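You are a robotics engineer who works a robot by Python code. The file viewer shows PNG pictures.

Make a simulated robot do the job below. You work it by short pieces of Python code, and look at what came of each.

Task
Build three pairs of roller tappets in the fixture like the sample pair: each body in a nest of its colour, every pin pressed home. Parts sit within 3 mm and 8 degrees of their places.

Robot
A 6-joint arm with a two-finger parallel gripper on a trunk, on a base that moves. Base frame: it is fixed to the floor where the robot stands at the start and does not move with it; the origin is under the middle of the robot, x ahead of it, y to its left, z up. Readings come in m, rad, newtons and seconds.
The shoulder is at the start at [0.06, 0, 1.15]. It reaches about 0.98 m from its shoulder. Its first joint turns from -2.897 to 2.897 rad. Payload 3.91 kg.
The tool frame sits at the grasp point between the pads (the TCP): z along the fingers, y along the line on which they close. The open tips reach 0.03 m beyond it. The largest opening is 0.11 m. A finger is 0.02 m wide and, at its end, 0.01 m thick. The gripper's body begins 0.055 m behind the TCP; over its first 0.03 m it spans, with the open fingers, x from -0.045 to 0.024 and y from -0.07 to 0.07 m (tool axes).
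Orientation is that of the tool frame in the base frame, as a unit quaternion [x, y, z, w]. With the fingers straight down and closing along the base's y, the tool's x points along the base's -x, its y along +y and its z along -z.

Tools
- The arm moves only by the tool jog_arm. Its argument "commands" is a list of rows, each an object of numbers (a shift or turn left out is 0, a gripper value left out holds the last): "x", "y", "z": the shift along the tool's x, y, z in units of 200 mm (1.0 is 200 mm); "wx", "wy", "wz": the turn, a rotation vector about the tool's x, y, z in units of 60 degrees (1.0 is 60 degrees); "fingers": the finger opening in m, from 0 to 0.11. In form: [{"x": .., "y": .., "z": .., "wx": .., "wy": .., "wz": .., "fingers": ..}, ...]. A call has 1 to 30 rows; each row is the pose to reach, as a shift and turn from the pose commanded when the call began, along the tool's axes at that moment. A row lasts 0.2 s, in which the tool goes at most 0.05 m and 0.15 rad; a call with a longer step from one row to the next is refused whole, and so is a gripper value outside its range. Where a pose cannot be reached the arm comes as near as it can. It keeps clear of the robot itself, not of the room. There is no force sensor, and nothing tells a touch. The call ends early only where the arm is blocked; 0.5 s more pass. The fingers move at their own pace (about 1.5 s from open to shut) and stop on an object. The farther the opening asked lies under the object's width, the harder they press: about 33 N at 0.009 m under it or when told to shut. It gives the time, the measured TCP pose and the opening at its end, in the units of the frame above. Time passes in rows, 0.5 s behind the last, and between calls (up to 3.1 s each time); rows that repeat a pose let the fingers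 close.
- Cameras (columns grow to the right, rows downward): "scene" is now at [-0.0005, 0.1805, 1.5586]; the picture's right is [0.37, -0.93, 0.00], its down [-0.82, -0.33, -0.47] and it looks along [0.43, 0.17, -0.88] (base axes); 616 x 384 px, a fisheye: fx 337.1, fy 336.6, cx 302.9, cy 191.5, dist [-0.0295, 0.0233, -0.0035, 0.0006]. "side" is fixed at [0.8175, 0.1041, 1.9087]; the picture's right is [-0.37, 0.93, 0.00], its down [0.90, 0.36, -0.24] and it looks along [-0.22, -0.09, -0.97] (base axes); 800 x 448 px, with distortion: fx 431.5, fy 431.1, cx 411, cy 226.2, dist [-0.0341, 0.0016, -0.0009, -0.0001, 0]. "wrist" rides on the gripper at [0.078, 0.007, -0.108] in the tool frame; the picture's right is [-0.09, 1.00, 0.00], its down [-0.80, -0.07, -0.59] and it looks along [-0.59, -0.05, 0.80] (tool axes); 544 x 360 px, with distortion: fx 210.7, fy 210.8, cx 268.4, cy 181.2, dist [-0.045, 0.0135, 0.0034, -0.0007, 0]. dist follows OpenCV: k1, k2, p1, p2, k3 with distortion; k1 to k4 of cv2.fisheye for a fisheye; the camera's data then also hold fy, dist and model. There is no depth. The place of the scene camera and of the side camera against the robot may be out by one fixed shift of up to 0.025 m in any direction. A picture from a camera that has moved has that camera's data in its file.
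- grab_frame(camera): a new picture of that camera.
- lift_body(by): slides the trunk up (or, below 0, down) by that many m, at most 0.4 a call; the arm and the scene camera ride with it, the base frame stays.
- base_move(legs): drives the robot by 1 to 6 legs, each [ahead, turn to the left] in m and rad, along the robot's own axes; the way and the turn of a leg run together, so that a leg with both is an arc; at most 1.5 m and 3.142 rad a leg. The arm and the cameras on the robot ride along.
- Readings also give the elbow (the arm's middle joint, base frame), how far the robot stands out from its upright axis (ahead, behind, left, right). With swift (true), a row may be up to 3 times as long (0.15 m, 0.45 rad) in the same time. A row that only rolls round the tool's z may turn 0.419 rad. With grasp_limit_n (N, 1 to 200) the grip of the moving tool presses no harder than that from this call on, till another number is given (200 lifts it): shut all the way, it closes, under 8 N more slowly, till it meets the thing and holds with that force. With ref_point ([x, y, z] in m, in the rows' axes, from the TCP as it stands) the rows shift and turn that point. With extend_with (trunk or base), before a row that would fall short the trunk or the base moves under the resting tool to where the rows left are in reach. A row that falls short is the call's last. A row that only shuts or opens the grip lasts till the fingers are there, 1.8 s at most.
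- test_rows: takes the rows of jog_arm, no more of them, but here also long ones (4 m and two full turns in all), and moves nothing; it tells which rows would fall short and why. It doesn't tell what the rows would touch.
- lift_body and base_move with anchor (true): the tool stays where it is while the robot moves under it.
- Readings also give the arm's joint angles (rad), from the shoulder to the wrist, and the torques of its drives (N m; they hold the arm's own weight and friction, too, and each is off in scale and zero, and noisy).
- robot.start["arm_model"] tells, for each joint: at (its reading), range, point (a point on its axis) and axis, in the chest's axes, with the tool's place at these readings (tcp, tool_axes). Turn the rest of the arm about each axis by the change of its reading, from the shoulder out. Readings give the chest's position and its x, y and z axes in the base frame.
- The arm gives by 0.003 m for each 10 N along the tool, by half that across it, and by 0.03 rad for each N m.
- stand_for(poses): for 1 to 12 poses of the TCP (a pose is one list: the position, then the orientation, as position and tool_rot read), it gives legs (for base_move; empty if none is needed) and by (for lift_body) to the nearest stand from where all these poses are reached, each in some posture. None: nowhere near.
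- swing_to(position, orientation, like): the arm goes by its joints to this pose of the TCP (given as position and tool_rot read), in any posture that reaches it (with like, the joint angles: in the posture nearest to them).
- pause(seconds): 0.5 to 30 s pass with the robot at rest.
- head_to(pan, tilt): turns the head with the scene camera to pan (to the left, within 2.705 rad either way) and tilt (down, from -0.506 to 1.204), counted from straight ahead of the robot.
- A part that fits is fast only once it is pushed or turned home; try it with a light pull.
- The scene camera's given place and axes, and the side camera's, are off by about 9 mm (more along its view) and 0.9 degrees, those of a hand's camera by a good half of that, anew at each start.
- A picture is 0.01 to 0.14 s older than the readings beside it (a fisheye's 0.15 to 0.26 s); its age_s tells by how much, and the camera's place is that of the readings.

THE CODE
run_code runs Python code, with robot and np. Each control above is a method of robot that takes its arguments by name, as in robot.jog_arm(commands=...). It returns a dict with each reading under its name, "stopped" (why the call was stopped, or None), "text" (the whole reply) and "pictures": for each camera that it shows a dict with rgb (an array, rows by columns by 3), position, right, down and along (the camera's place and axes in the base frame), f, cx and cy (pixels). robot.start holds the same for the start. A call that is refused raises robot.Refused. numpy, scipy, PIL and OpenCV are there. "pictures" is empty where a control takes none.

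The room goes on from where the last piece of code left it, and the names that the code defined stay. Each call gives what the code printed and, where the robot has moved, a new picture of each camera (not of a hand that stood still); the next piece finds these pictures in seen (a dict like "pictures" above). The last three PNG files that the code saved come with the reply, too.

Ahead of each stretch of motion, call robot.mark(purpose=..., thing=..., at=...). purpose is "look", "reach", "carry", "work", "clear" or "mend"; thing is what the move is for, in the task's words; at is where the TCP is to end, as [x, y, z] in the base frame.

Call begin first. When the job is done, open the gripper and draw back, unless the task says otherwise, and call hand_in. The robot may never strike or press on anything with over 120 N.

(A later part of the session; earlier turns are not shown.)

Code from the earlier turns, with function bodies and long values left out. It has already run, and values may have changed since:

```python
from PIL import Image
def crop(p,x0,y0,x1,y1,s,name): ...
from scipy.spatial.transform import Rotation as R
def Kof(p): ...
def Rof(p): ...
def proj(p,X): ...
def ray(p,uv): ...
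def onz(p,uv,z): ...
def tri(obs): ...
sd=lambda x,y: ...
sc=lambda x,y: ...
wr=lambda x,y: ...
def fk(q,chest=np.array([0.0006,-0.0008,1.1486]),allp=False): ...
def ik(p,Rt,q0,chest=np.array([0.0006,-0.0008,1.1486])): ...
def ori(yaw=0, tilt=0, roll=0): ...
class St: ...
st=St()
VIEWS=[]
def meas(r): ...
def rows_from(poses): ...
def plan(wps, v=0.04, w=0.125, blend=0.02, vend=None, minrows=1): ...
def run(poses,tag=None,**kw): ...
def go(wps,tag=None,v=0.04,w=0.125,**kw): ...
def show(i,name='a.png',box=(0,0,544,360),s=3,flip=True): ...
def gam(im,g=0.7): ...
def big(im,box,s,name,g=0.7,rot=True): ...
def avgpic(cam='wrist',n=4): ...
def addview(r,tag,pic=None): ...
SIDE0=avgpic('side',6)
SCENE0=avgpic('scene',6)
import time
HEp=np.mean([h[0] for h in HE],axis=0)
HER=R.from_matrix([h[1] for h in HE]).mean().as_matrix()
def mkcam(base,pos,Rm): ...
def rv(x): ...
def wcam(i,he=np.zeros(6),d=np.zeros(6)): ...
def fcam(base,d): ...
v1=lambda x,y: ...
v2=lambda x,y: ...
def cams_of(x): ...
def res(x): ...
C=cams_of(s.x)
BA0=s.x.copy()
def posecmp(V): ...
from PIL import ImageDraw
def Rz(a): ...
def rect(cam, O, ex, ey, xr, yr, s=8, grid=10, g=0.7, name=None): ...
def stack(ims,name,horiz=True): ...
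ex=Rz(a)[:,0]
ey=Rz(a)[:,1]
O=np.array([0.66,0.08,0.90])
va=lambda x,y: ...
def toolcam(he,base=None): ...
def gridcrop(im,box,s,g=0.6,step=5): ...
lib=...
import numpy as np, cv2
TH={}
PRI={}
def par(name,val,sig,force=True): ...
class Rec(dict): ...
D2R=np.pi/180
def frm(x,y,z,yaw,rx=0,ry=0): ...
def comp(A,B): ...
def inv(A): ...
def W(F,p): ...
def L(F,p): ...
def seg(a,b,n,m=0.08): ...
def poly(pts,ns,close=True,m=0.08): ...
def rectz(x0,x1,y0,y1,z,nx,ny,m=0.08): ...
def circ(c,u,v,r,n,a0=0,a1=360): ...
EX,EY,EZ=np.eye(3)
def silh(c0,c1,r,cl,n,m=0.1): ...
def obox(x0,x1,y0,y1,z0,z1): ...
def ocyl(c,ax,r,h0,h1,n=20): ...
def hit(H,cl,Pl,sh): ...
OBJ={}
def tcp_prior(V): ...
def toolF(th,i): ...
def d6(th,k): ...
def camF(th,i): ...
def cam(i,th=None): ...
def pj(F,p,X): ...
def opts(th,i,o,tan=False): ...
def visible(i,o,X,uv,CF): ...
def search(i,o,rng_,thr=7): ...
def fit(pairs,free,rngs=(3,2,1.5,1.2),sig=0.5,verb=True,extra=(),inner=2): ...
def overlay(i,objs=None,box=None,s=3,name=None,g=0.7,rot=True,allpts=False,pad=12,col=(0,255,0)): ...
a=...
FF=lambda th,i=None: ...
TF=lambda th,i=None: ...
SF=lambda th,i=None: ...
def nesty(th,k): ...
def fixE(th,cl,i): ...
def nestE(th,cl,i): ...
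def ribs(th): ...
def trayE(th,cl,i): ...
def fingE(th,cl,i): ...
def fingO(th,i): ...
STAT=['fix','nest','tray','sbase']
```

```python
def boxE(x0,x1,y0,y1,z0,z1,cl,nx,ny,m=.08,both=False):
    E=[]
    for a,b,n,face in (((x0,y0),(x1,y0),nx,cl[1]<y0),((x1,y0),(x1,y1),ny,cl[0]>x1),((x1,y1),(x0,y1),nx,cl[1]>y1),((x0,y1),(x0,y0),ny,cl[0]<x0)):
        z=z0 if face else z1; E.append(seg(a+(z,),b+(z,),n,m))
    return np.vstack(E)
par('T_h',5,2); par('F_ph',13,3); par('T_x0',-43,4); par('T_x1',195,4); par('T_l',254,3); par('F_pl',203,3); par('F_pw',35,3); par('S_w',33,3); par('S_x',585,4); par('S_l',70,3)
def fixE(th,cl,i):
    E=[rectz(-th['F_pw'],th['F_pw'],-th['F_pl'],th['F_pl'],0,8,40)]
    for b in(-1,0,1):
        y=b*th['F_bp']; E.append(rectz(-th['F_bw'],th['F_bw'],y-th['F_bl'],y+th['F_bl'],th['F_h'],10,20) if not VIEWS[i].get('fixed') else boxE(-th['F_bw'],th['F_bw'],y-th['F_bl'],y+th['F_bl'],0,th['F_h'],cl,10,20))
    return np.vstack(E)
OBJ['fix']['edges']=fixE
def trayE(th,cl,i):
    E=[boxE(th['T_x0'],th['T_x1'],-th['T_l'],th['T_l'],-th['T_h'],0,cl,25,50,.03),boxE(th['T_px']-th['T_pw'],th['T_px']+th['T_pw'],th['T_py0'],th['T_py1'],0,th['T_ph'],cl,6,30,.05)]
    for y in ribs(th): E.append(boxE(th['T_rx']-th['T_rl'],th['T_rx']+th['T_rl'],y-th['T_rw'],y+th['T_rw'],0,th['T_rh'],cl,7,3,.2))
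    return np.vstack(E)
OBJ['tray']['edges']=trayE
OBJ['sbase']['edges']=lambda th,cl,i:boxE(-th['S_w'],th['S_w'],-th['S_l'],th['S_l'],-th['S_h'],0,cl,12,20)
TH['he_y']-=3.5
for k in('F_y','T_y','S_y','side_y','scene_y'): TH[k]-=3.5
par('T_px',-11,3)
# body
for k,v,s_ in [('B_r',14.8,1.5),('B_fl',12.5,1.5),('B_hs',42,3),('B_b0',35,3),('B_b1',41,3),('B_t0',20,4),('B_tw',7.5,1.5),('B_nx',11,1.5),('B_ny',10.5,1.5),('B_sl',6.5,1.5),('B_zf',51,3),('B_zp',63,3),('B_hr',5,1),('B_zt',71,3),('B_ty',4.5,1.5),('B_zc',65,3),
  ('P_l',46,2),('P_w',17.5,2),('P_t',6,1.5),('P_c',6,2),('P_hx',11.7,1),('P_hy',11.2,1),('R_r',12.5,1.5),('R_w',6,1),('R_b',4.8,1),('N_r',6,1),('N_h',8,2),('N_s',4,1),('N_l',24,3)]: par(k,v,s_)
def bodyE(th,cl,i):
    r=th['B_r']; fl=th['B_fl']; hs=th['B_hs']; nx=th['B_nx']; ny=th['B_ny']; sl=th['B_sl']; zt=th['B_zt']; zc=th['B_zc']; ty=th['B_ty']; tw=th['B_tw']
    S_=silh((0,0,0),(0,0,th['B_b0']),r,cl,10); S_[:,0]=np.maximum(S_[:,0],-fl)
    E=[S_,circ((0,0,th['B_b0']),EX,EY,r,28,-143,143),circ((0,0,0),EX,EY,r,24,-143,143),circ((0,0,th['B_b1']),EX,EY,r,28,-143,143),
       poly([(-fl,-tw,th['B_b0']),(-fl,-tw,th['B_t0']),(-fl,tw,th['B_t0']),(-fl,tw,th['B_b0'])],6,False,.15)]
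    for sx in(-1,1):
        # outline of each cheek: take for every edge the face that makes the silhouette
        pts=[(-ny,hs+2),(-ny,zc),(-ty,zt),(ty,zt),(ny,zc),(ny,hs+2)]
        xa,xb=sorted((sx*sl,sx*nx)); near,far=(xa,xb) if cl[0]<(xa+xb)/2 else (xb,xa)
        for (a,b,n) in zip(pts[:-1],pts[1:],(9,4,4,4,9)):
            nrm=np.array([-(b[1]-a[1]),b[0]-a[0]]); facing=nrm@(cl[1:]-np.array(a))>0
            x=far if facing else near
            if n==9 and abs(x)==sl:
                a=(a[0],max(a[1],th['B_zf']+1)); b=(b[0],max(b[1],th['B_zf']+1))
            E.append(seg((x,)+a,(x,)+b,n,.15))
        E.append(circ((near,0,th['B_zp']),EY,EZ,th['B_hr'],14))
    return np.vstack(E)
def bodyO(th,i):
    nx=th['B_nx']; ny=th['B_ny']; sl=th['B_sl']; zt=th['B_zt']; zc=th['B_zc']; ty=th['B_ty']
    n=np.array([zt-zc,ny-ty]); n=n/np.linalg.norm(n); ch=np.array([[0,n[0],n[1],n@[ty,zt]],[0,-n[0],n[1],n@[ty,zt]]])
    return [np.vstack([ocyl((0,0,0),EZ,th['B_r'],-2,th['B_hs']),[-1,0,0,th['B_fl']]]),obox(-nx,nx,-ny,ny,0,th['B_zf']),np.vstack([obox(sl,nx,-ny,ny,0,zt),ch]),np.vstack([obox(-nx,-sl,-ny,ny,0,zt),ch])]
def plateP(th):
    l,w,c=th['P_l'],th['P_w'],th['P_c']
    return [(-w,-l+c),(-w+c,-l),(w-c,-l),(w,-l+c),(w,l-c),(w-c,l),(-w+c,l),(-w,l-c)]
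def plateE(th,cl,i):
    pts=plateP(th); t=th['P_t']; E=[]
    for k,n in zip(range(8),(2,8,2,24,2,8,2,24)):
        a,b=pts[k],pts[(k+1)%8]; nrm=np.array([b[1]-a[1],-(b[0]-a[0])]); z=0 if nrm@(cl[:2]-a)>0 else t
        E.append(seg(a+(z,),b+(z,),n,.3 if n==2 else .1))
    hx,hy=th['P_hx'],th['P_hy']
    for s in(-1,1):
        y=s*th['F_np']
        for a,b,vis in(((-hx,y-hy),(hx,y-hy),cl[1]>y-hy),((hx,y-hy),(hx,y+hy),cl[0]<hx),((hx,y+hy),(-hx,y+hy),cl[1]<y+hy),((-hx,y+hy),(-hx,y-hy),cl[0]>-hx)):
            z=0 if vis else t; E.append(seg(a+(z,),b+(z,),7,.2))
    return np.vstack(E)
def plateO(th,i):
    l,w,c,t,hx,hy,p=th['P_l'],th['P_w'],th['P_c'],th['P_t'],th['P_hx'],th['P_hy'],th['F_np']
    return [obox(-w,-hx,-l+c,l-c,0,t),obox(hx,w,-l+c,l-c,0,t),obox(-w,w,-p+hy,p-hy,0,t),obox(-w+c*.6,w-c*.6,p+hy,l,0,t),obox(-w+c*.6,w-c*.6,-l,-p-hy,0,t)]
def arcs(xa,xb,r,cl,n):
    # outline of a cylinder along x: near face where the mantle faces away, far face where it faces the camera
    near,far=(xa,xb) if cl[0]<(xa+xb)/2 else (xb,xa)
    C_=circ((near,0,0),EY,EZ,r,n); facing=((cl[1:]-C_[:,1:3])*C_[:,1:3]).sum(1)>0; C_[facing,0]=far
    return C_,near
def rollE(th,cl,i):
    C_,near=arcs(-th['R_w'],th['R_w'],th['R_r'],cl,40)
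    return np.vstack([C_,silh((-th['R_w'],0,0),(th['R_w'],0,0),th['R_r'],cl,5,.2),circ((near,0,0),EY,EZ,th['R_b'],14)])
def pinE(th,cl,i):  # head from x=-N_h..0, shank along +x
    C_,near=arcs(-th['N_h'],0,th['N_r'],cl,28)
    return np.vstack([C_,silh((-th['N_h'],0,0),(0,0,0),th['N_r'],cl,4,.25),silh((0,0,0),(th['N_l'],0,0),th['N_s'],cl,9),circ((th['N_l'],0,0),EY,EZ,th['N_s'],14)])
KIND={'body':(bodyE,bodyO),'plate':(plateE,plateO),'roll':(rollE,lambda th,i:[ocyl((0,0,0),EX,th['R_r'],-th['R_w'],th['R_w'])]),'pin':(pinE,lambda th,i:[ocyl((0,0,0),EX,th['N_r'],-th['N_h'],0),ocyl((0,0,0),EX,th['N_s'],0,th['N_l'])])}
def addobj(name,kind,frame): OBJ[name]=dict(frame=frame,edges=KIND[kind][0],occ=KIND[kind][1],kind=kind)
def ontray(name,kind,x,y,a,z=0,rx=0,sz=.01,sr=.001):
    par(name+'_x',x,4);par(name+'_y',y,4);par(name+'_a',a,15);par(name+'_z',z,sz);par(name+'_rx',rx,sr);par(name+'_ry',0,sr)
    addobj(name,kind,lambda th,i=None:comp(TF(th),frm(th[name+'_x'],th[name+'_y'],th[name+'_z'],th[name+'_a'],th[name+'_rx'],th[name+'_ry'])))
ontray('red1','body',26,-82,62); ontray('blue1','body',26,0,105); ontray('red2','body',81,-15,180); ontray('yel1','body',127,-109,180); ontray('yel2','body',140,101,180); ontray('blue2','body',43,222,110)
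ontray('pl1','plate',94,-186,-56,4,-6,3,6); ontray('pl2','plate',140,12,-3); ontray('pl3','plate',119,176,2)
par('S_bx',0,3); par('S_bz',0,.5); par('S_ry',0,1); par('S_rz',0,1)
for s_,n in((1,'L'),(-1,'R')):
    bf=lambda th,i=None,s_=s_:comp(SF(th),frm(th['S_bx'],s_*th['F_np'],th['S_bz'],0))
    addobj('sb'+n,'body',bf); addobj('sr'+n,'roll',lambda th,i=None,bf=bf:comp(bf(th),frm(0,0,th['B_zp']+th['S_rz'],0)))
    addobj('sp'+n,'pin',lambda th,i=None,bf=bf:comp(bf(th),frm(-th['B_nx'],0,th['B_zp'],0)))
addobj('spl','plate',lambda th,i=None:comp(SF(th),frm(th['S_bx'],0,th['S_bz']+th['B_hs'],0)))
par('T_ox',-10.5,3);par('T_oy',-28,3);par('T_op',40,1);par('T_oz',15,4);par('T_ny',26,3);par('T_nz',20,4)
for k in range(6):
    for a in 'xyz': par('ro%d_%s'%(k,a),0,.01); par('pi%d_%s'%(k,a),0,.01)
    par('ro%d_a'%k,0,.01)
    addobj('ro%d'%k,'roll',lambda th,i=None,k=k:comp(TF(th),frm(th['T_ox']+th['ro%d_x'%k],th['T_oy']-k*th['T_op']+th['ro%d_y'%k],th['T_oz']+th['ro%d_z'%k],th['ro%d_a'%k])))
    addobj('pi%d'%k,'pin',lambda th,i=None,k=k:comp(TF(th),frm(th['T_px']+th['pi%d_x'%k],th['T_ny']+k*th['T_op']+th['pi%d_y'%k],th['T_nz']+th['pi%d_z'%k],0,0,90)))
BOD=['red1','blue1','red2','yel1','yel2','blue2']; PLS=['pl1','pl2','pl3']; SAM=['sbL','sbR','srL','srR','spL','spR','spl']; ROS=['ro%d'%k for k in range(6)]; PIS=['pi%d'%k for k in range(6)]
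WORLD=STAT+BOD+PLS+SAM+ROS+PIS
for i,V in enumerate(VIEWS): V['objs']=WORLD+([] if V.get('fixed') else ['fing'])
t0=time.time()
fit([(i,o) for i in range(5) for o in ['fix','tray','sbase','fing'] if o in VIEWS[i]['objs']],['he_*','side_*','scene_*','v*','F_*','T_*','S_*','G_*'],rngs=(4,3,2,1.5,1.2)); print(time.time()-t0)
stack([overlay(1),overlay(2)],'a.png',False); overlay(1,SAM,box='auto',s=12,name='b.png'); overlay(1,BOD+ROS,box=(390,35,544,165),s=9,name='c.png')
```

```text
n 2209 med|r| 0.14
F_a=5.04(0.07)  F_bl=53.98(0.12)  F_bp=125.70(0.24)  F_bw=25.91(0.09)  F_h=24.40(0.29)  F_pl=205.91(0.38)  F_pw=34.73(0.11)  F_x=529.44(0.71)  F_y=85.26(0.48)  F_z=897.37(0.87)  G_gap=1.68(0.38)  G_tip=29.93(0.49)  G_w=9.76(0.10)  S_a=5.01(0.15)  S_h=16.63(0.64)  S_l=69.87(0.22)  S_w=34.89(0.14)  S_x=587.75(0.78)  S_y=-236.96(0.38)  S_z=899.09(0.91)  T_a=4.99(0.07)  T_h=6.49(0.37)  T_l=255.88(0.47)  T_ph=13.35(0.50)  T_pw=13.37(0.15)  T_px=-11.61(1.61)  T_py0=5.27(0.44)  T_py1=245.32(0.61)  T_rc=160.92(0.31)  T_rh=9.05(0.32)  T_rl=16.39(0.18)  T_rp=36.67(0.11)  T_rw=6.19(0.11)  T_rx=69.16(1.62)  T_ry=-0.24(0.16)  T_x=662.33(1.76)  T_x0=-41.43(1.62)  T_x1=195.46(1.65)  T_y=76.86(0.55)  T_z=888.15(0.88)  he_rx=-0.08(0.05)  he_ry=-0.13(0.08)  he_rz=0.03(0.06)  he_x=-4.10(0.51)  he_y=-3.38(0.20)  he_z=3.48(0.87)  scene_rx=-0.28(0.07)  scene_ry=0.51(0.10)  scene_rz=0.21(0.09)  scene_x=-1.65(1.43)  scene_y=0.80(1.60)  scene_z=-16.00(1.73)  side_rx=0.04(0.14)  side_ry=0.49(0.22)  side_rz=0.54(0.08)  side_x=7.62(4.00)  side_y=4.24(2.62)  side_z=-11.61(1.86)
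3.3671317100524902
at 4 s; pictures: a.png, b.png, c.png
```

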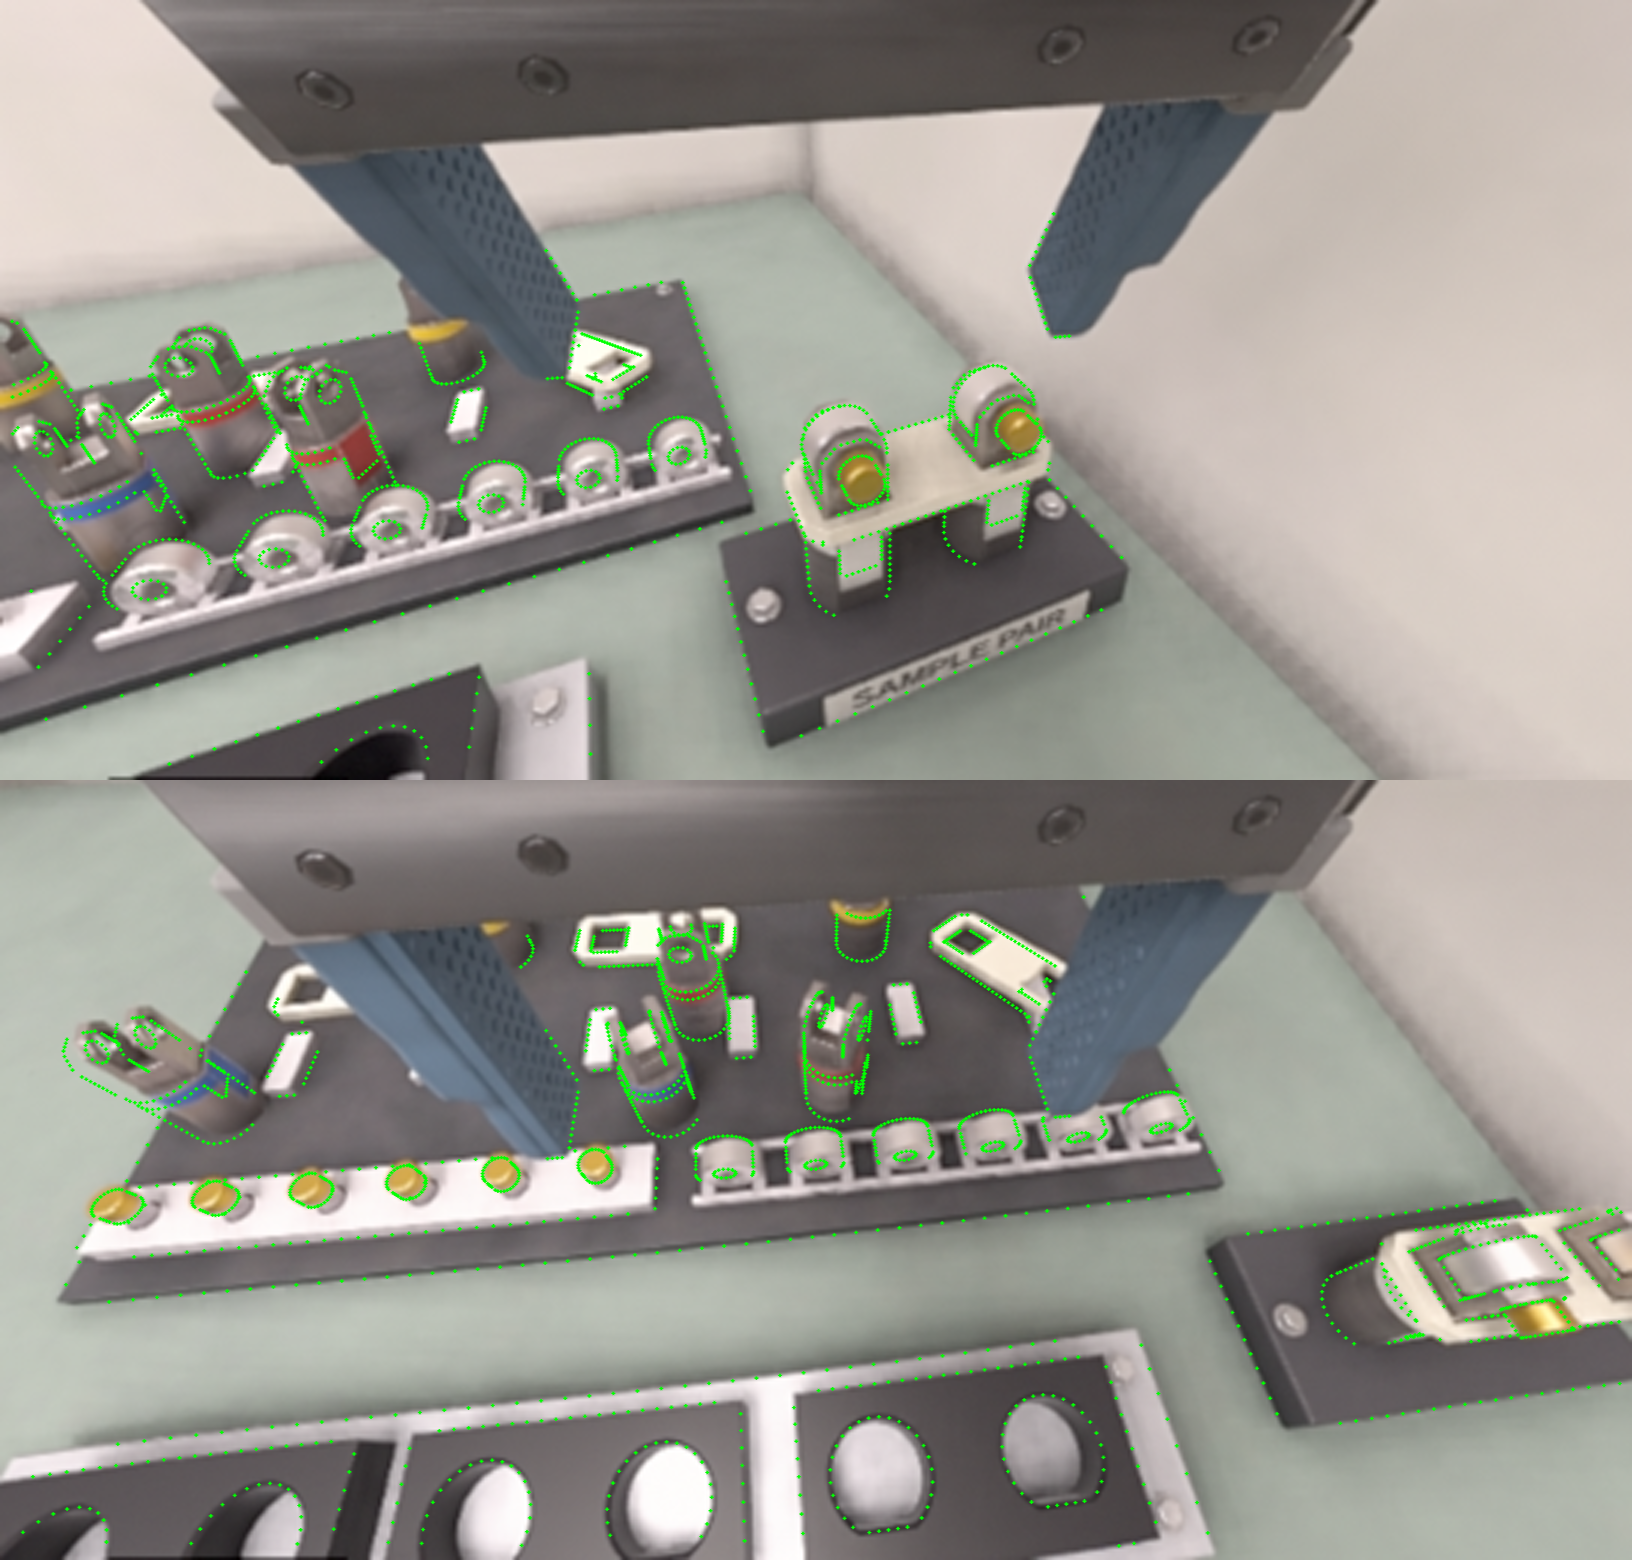

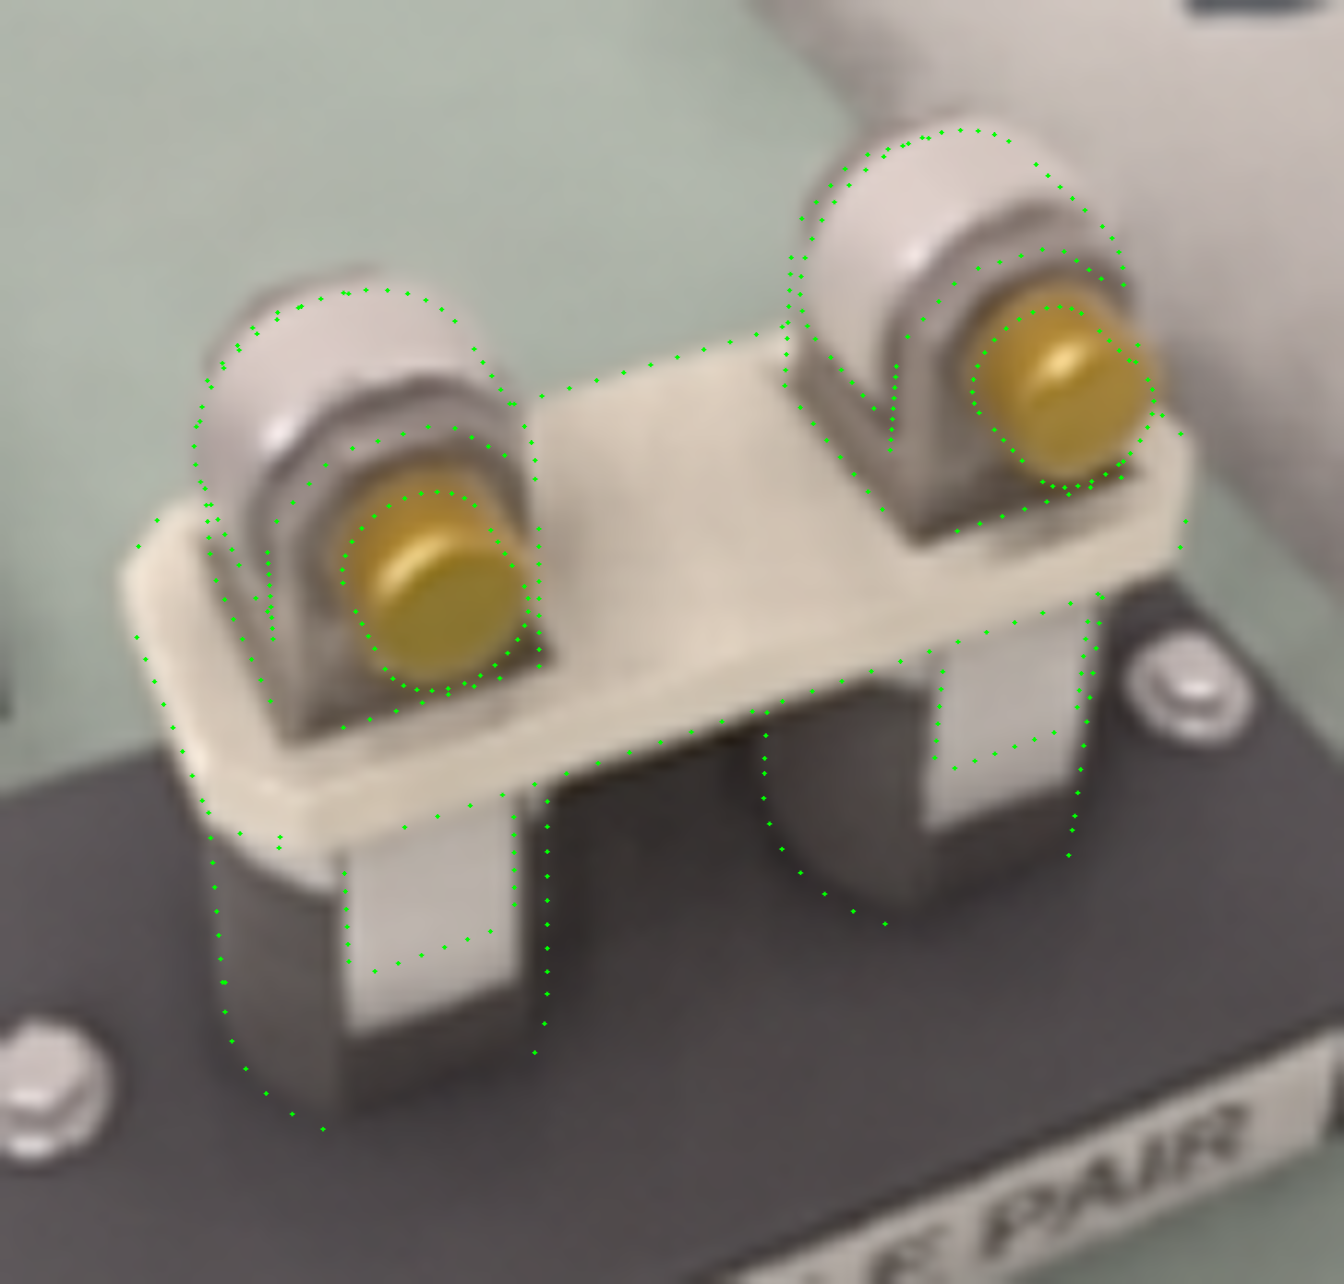

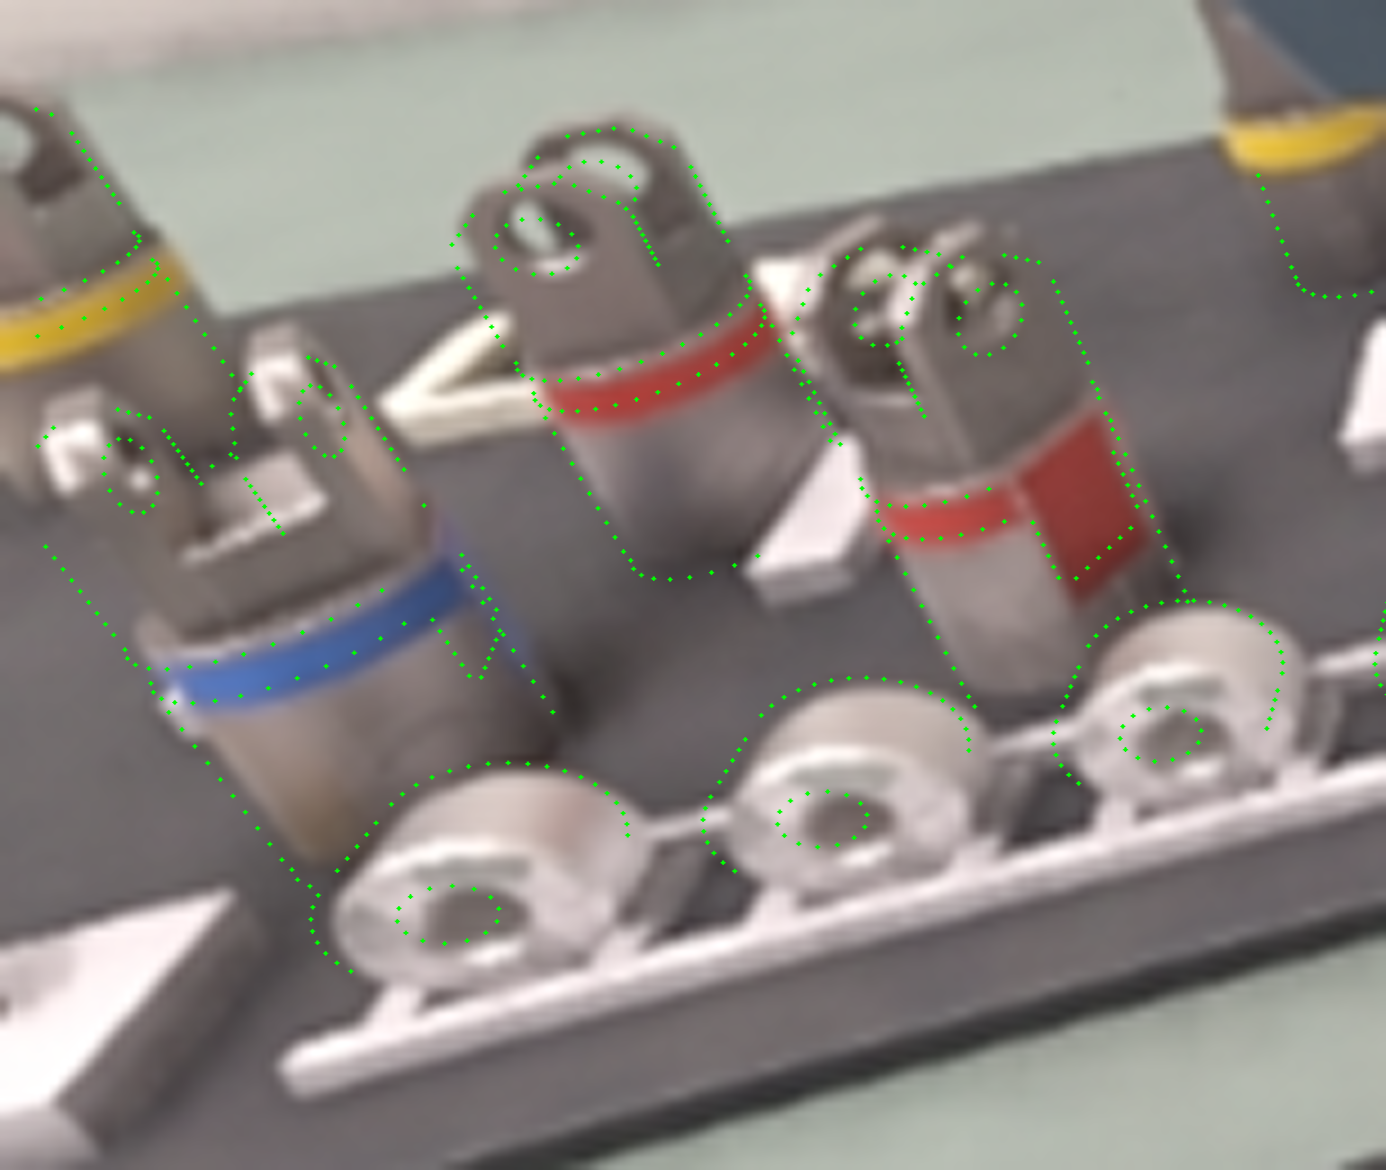

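```python
for k,v in dict(B_t0=15,B_zp=65,B_zt=74.5,B_zc=68,B_b0=33.5,B_b1=40,B_hr=5.3,B_sl=7,B_nx=11.5).items(): par(k,v,PRI[k][1])
TH['T_oy']=-30.5; TH['T_oz']=14; TH['T_nz']=22
for n,dx,dy in(('red1',2,0),('blue1',3,-1),('red2',1,-1),('yel1',2,1),('yel2',2,-2),('blue2',3,-2)): TH[n+'_x']+=dx; TH[n+'_y']+=dy
par('T_px',-11,.01)
def allpairs(views,objs): return [(i,o) for i in views for o in objs if o in VIEWS[i]['objs']]
fit(allpairs([0,1,2],BOD)+allpairs([0,1,2,3],PLS),[n+'_*' for n in BOD+PLS],rngs=(3,3,2,2))
fit(allpairs([0,1,2],ROS+PIS),['T_o*','T_n*'],rngs=(3,3,2,2))
fit(allpairs([0,1,2],BOD+SAM+ROS+PIS+['nest'])+allpairs([0,1,2,3],PLS),[n+'_*' for n in BOD+PLS]+['B_*','P_*','R_*','N_*','S_b*','S_r*','T_o*','T_n*','F_np','F_r','F_fl','F_nx'],rngs=(2.5,2,1.5,1.2,1.2))
overlay(2,box=(130,95,544,225),s=4,name='a.png'); overlay(1,SAM,box='auto',s=12,name='b.png'); overlay(1,BOD+ROS,box=(390,35,544,165),s=9,name='c.png')
```

```text
n 1719 med|r| 0.33
blue1_a=113.92(0.48)  blue1_rx=0.00(0.00)  blue1_ry=-0.00(0.00)  blue1_x=27.45(0.19)  blue1_y=-0.88(0.13)  blue1_z=-0.00(0.01)  blue2_a=110.74(0.52)  blue2_rx=-0.00(0.00)  blue2_ry=0.00(0.00)  blue2_x=46.06(0.17)  blue2_y=218.04(0.23)  blue2_z=-0.00(0.01)  pl1_a=-54.65(0.27)  pl1_rx=-7.97(0.28)  pl1_ry=-1.25(0.48)  pl1_x=92.86(0.15)  pl1_y=-186.53(0.13)  pl1_z=7.93(0.18)  pl2_a=-3.24(0.29)  pl2_rx=0.00(0.00)  pl2_ry=0.00(0.00)  pl2_x=141.02(0.12)  pl2_y=12.08(0.12)  pl2_z=0.00(0.01)  pl3_a=1.54(0.32)  pl3_rx=0.00(0.00)  pl3_ry=0.00(0.00)  pl3_x=120.02(0.13)  pl3_y=178.13(0.17)  pl3_z=0.00(0.01)  red1_a=62.65(0.55)  red1_rx=0.00(0.00)  red1_ry=-0.00(0.00)  red1_x=28.89(0.14)  red1_y=-80.56(0.09)  red1_z=-0.00(0.01)  red2_a=184.37(0.72)  red2_rx=-0.00(0.00)  red2_ry=-0.00(0.00)  red2_x=81.07(0.18)  red2_y=-16.27(0.11)  red2_z=-0.00(0.01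)  yel1_a=180.22(15.00)  yel1_rx=0.00(0.00)  yel1_ry=-0.00(0.00)  yel1_x=125.16(0.33)  yel1_y=-106.34(0.34)  yel1_z=-0.00(0.01)  yel2_a=193.12(2.00)  yel2_rx=0.00(0.00)  yel2_ry=0.00(0.00)  yel2_x=142.04(0.58)  yel2_y=99.79(0.43)  yel2_z=0.00(0.01)
n 1046 med|r| 0.32
T_ny=25.53(0.12)  T_nz=21.59(0.13)  T_op=40.11(0.03)  T_ox=-11.60(0.09)  T_oy=-30.41(0.09)  T_oz=13.89(0.11)
n 3996 med|r| 0.22
B_b0=31.41(0.17)  B_b1=39.58(0.19)  B_fl=12.97(0.11)  B_hr=5.60(0.12)  B_hs=41.56(0.21)  B_nx=10.75(0.05)  B_ny=9.88(0.09)  B_r=15.09(0.06)  B_sl=6.62(0.07)  B_t0=14.01(0.30)  B_tw=7.75(0.11)  B_ty=4.98(0.29)  B_zc=68.14(0.30)  B_zf=51.00(3.00)  B_zp=64.61(0.16)  B_zt=73.38(0.18)  F_fl=12.86(0.17)  F_np=28.06(0.04)  F_nx=-0.34(0.12)  F_r=15.88(0.09)  N_h=7.65(0.14)  N_l=23.91(0.25)  N_r=6.63(0.06)  N_s=5.64(0.16)  P_c=6.19(0.24)  P_hx=12.33(0.11)  P_hy=11.58(0.10)  P_l=46.16(0.11)  P_t=7.14(0.17)  P_w=17.05(0.06)  R_b=4.98(0.08)  R_r=12.76(0.06)  R_w=5.38(0.06)  S_bx=0.05(0.04)  S_bz=-0.39(0.16)  S_rz=0.14(0.17)  T_ny=25.55(0.13)  T_nz=21.62(0.16)  T_op=40.13(0.03)  T_ox=-11.61(0.10)  T_oy=-30.42(0.09)  T_oz=13.78(0.12)  blue1_a=117.82(0.46)  blue1_rx=-0.00(0.00)  blue1_ry=-0.00(0.00)  blue1_x=28.58(0.20)  blue1_y=-0.02(0.14)  blue1_z=0.00(0.01)  blue2_a=110.77(0.64)  blue2_rx=-0.00(0.00)  blue2_ry=0.00(0.00)  blue2_x=46.39(0.18)  blue2_y=218.19(0.25)  blue2_z=0.00(0.01)  pl1_a=-54.95(0.29)  pl1_rx=-8.45(0.29)  pl1_ry=-0.64(0.56)  pl1_x=92.74(0.16)  pl1_y=-186.63(0.14)  pl1_z=7.24(0.21)  pl2_a=-2.99(0.29)  pl2_rx=0.00(0.00)  pl2_ry=0.00(0.00)  pl2_x=140.92(0.12)  pl2_y=12.08(0.13)  pl2_z=0.00(0.01)  pl3_a=1.62(0.32)  pl3_rx=0.00(0.00)  pl3_ry=-0.00(0.00)  pl3_x=120.06(0.13)  pl3_y=178.13(0.18)  pl3_z=0.00(0.01)  red1_a=61.22(0.64)  red1_rx=-0.00(0.00)  red1_ry=0.00(0.00)  red1_x=29.66(0.17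)  red1_y=-80.41(0.09)  red1_z=-0.00(0.01)  red2_a=183.00(0.77)  red2_rx=-0.00(0.00)  red2_ry=-0.00(0.00)  red2_x=81.90(0.23)  red2_y=-15.66(0.14)  red2_z=0.00(0.01)  yel1_a=180.01(15.00)  yel1_rx=-0.00(0.00)  yel1_ry=0.00(0.00)  yel1_x=127.05(0.34)  yel1_y=-106.45(0.32)  yel1_z=0.00(0.01)  yel2_a=183.96(3.90)  yel2_rx=0.00(0.00)  yel2_ry=0.00(0.00)  yel2_x=142.81(0.65)  yel2_y=100.39(0.48)  yel2_z=0.00(0.01)
at 4 s; pictures: a.png, b.png, c.png
```

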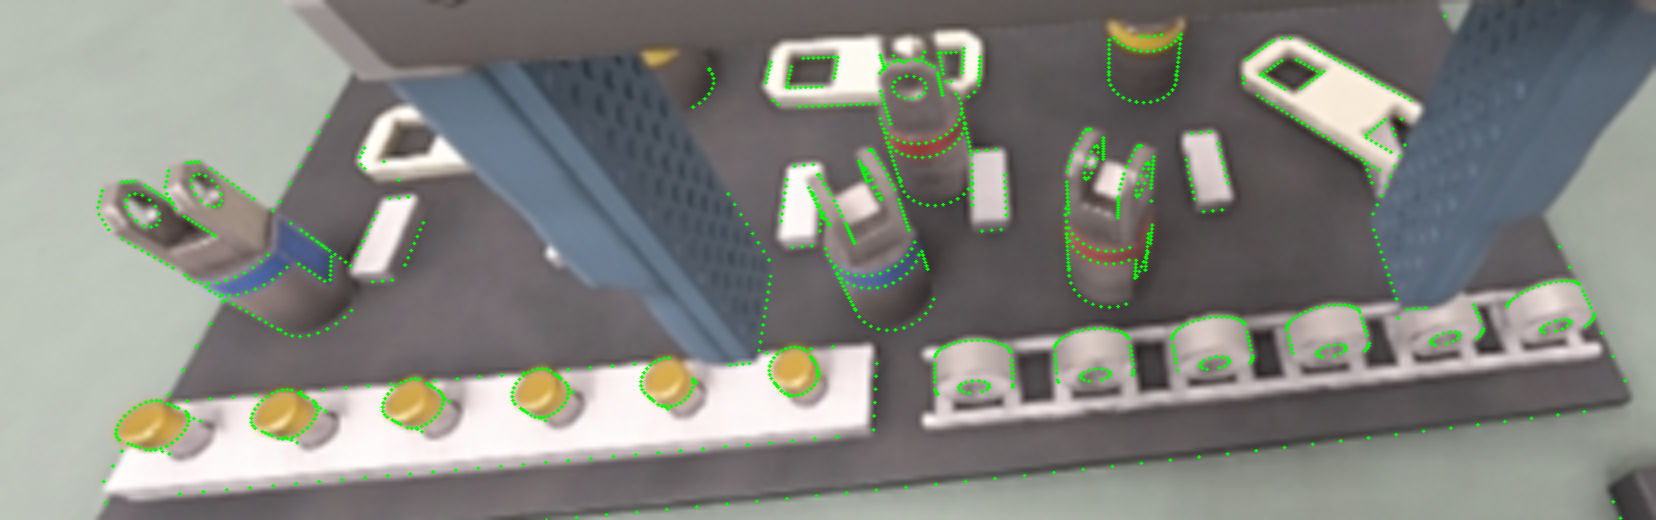

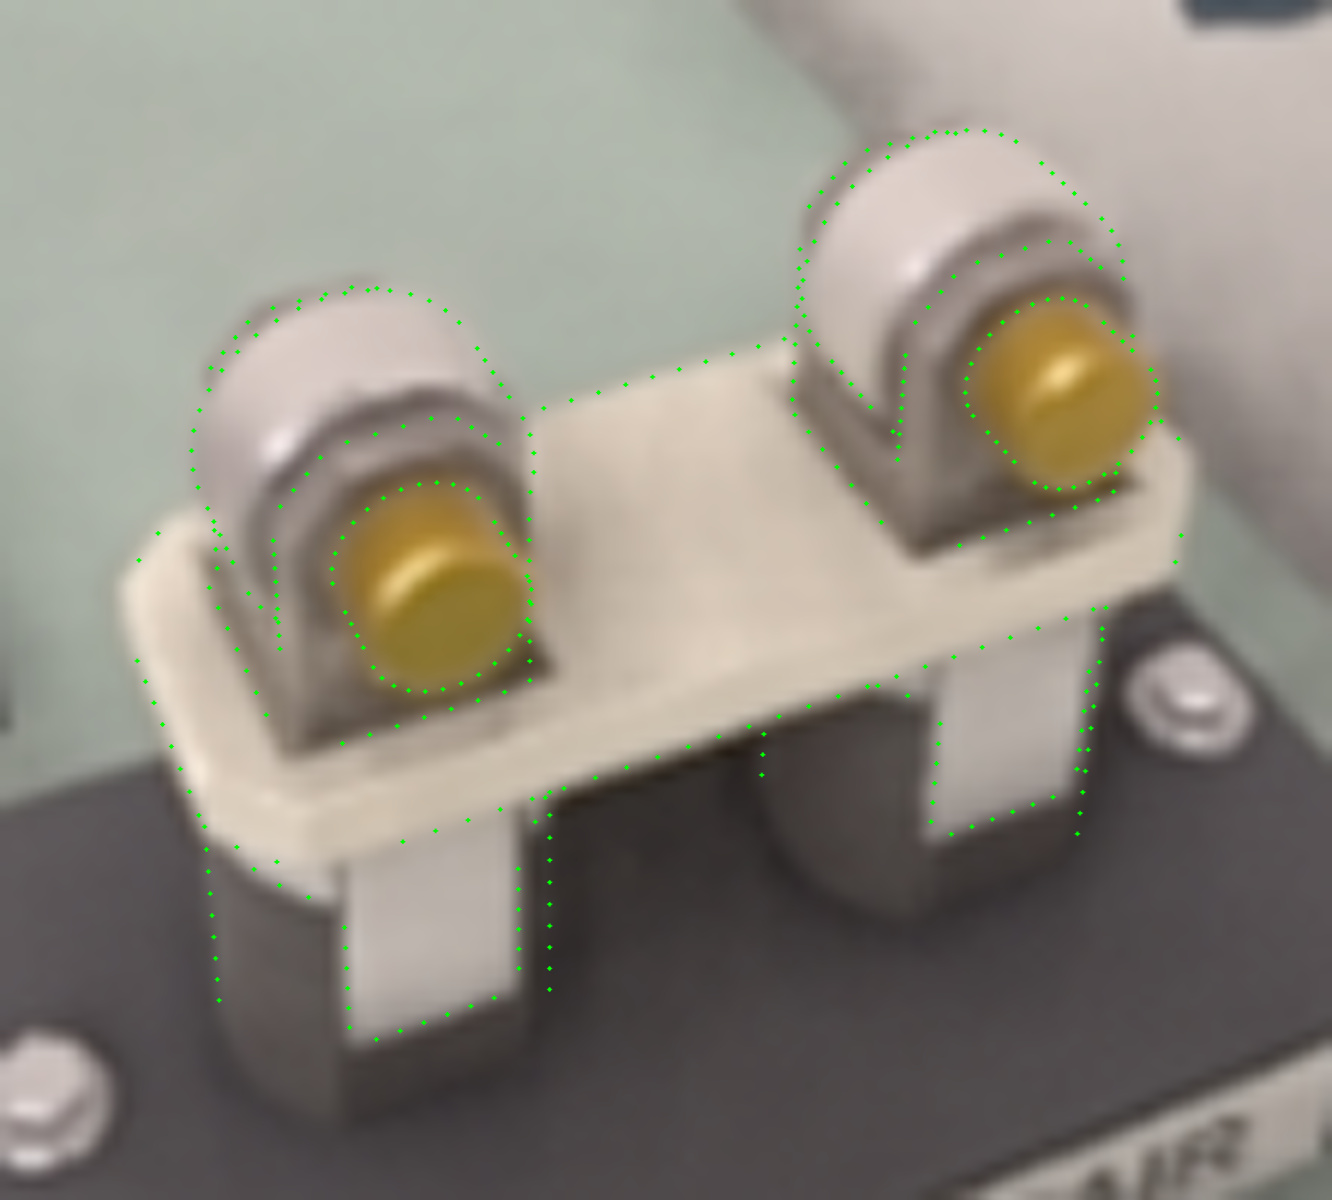

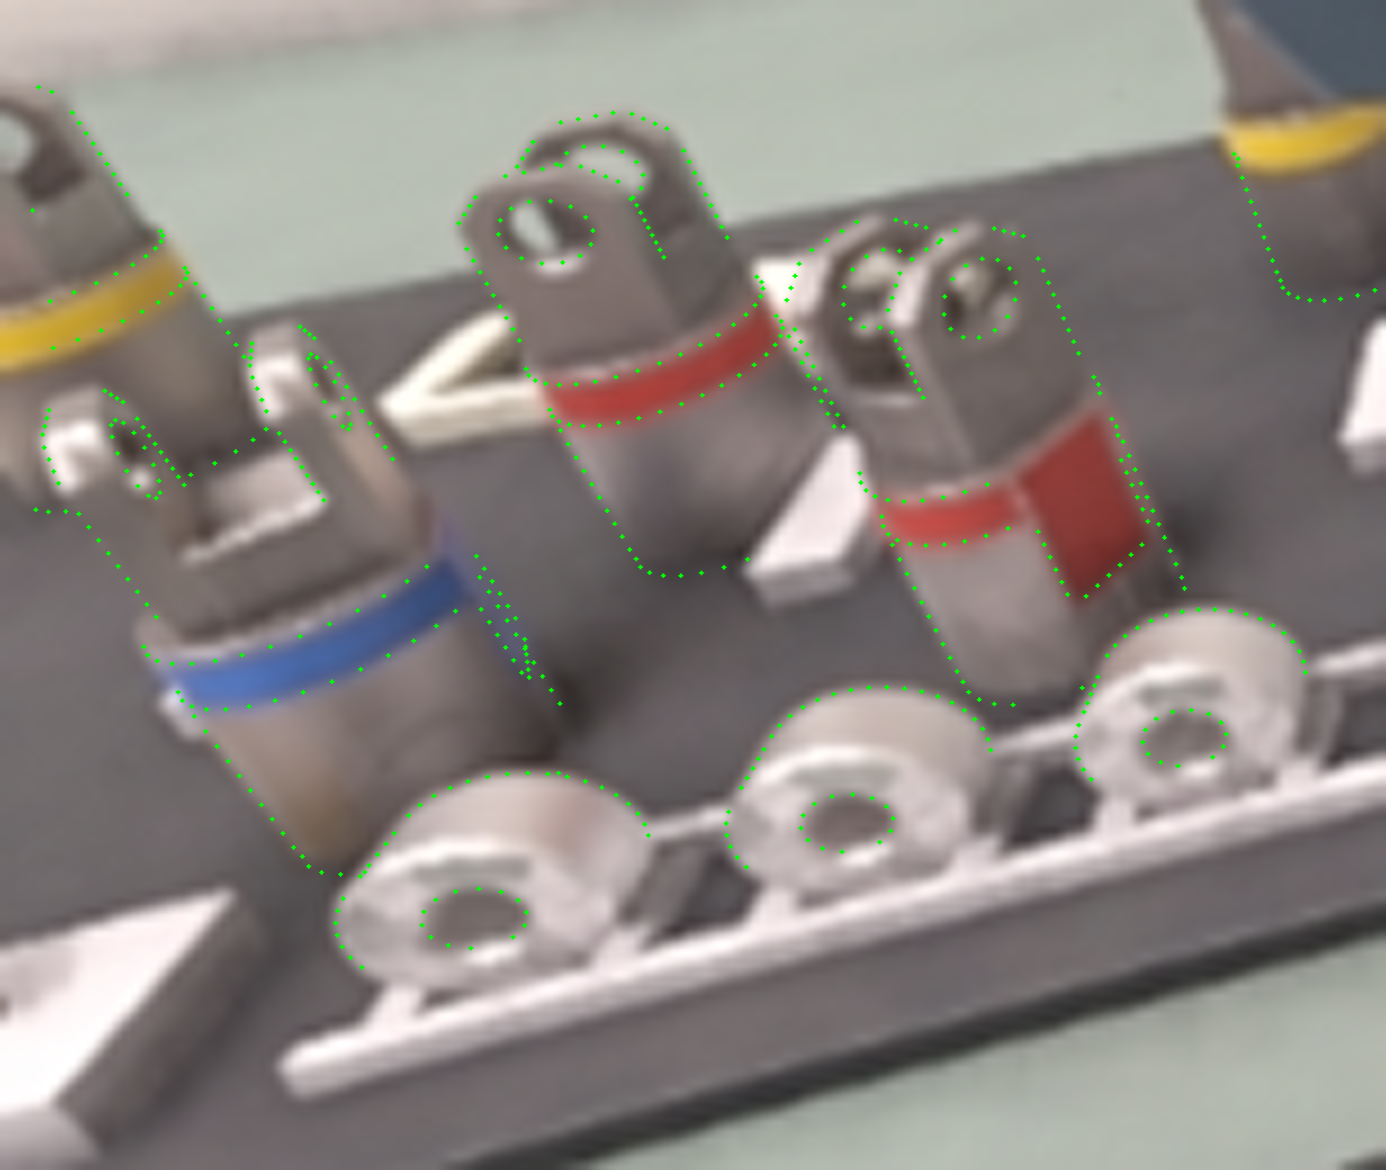

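```python
def OF(o,i=None): return OBJ[o]['frame'](TH,i if i is not None else len(VIEWS)-1)
def yawof(Rm): return np.degrees(np.arctan2(Rm[1,0],Rm[0,0]))
st.dp=np.array([0.0008,0.0024,0.]); st.dR=np.eye(3)   # commanded minus actual
def setoff(i):
    Rm,p=toolF(TH,i); st.dp=VIEWS[i]['cp']-p; st.dR=VIEWS[i]['cR']@Rm.T
def cmdw(wps): return [(np.array(a[0])+st.dp,st.dR@a[1])+tuple(a[2:]) for a in wps]
def cur(): return st.dR.T@st.R, st.p-st.dp
def jpath(poses,verb=True):
    q=np.array(st.last['joint angles']); Q=[]; worst=0
    for p,Rm,f in poses:
        q,e=ik(p-st.dp,Rm,q); Q.append(q); worst=max(worst,e)
    Q=np.array(Q)
    if verb: print('rows',len(Q),'ik err %.4f'%worst,'end',np.round(Q[-1],2),'max step',np.round(np.abs(np.diff(Q,axis=0)).max(0),2) if len(Q)>1 else '')
    return Q,worst
def mv(wps,tag=None,v=0.04,w=0.125,tail=(),test=True,**kw):
    pl=plan(cmdw(wps),v,w); pl=pl+[(pl[-1][0],pl[-1][1],f) for f in tail]
    if test:
        t=robot.test_rows(commands=rows_from(pl[:30]))['text']
        if 'every row is in reach' not in t: print(t); raise RuntimeError('not in reach')
    r=run(pl,tag,**kw)
    if tag: VIEWS[-1]['objs']=list(WORLD)+['fing']
    return r
LOC=['fix','tray','sbase','nest']
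def locate(i,objs=(),free=(),rngs=(3,2,1.5,1.2),loc=None):
    fit(allpairs([i],(loc or LOC)),['v%d_*'%i],rngs=rngs,verb=['v%d_'%i])
    if objs: fit(allpairs([i],objs),list(free),rngs=rngs)
    setoff(i); print('cmd-act',np.round(st.dp*1e3,2),np.round(np.degrees(R.from_matrix(st.dR).as_rotvec()),2))
setoff(2); print(st.dp)
ZG=76
def bodygrasp(o,turn=0,up=0):
    F=OF(o); return W(F,[0,0,ZG+up]),ori(yawof(F[0])+turn)
p,Rm=bodygrasp('red1',0,40); print(p,yawof(OF('red1')[0]))
robot.mark(purpose='reach',thing='red tappet body',at=bodygrasp('red1')[0].tolist())
mv([(p+[0,0,.02],Rm,.045),(p,Rm,.045)],'hover red1')
i=len(VIEWS)-1; posecmp(VIEWS[i]); locate(i)
overlay(i,name='a.png'); overlay(i,['red1','fing'],box='auto',s=1100,name='b.png')
```

```text
[ 0.0012  0.002  -0.0003]
[ 0.6989 -0.0007  1.0041] 66.20942657505184
hover red1 5 t 6.7 pos [0.7012 0.0005 1.0039] err mm [ 1.2 -0.8  0.1] rot err deg [ 0.02  0.04 -0.  ] grip 0.0447 tau [0.37, -24.13, 0.28, -6.95, 0.03, -0.3, 0.03]
hover red1 | read [ 1.2 -0.8  0.1] [ 0.02  0.04 -0.  ] | cam [ 0.  -0.2  0.1] [0.04 0.15 0.09] | fk [ 1.4 -1.3 -0.7] [0.09 0.15 0.06]
n 348 med|r| 0.33
v5_rx=0.02(0.04)  v5_ry=-0.10(0.04)  v5_rz=0.02(0.02)  v5_x=0.55(0.13)  v5_y=1.10(0.11)  v5_z=-0.01(0.09)
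cmd-act [-1.29 -0.27 -0.06] [-0.07 -0.01 -0.07]
at 7 s; pictures: scene, wrist, side, a.png, b.png
```

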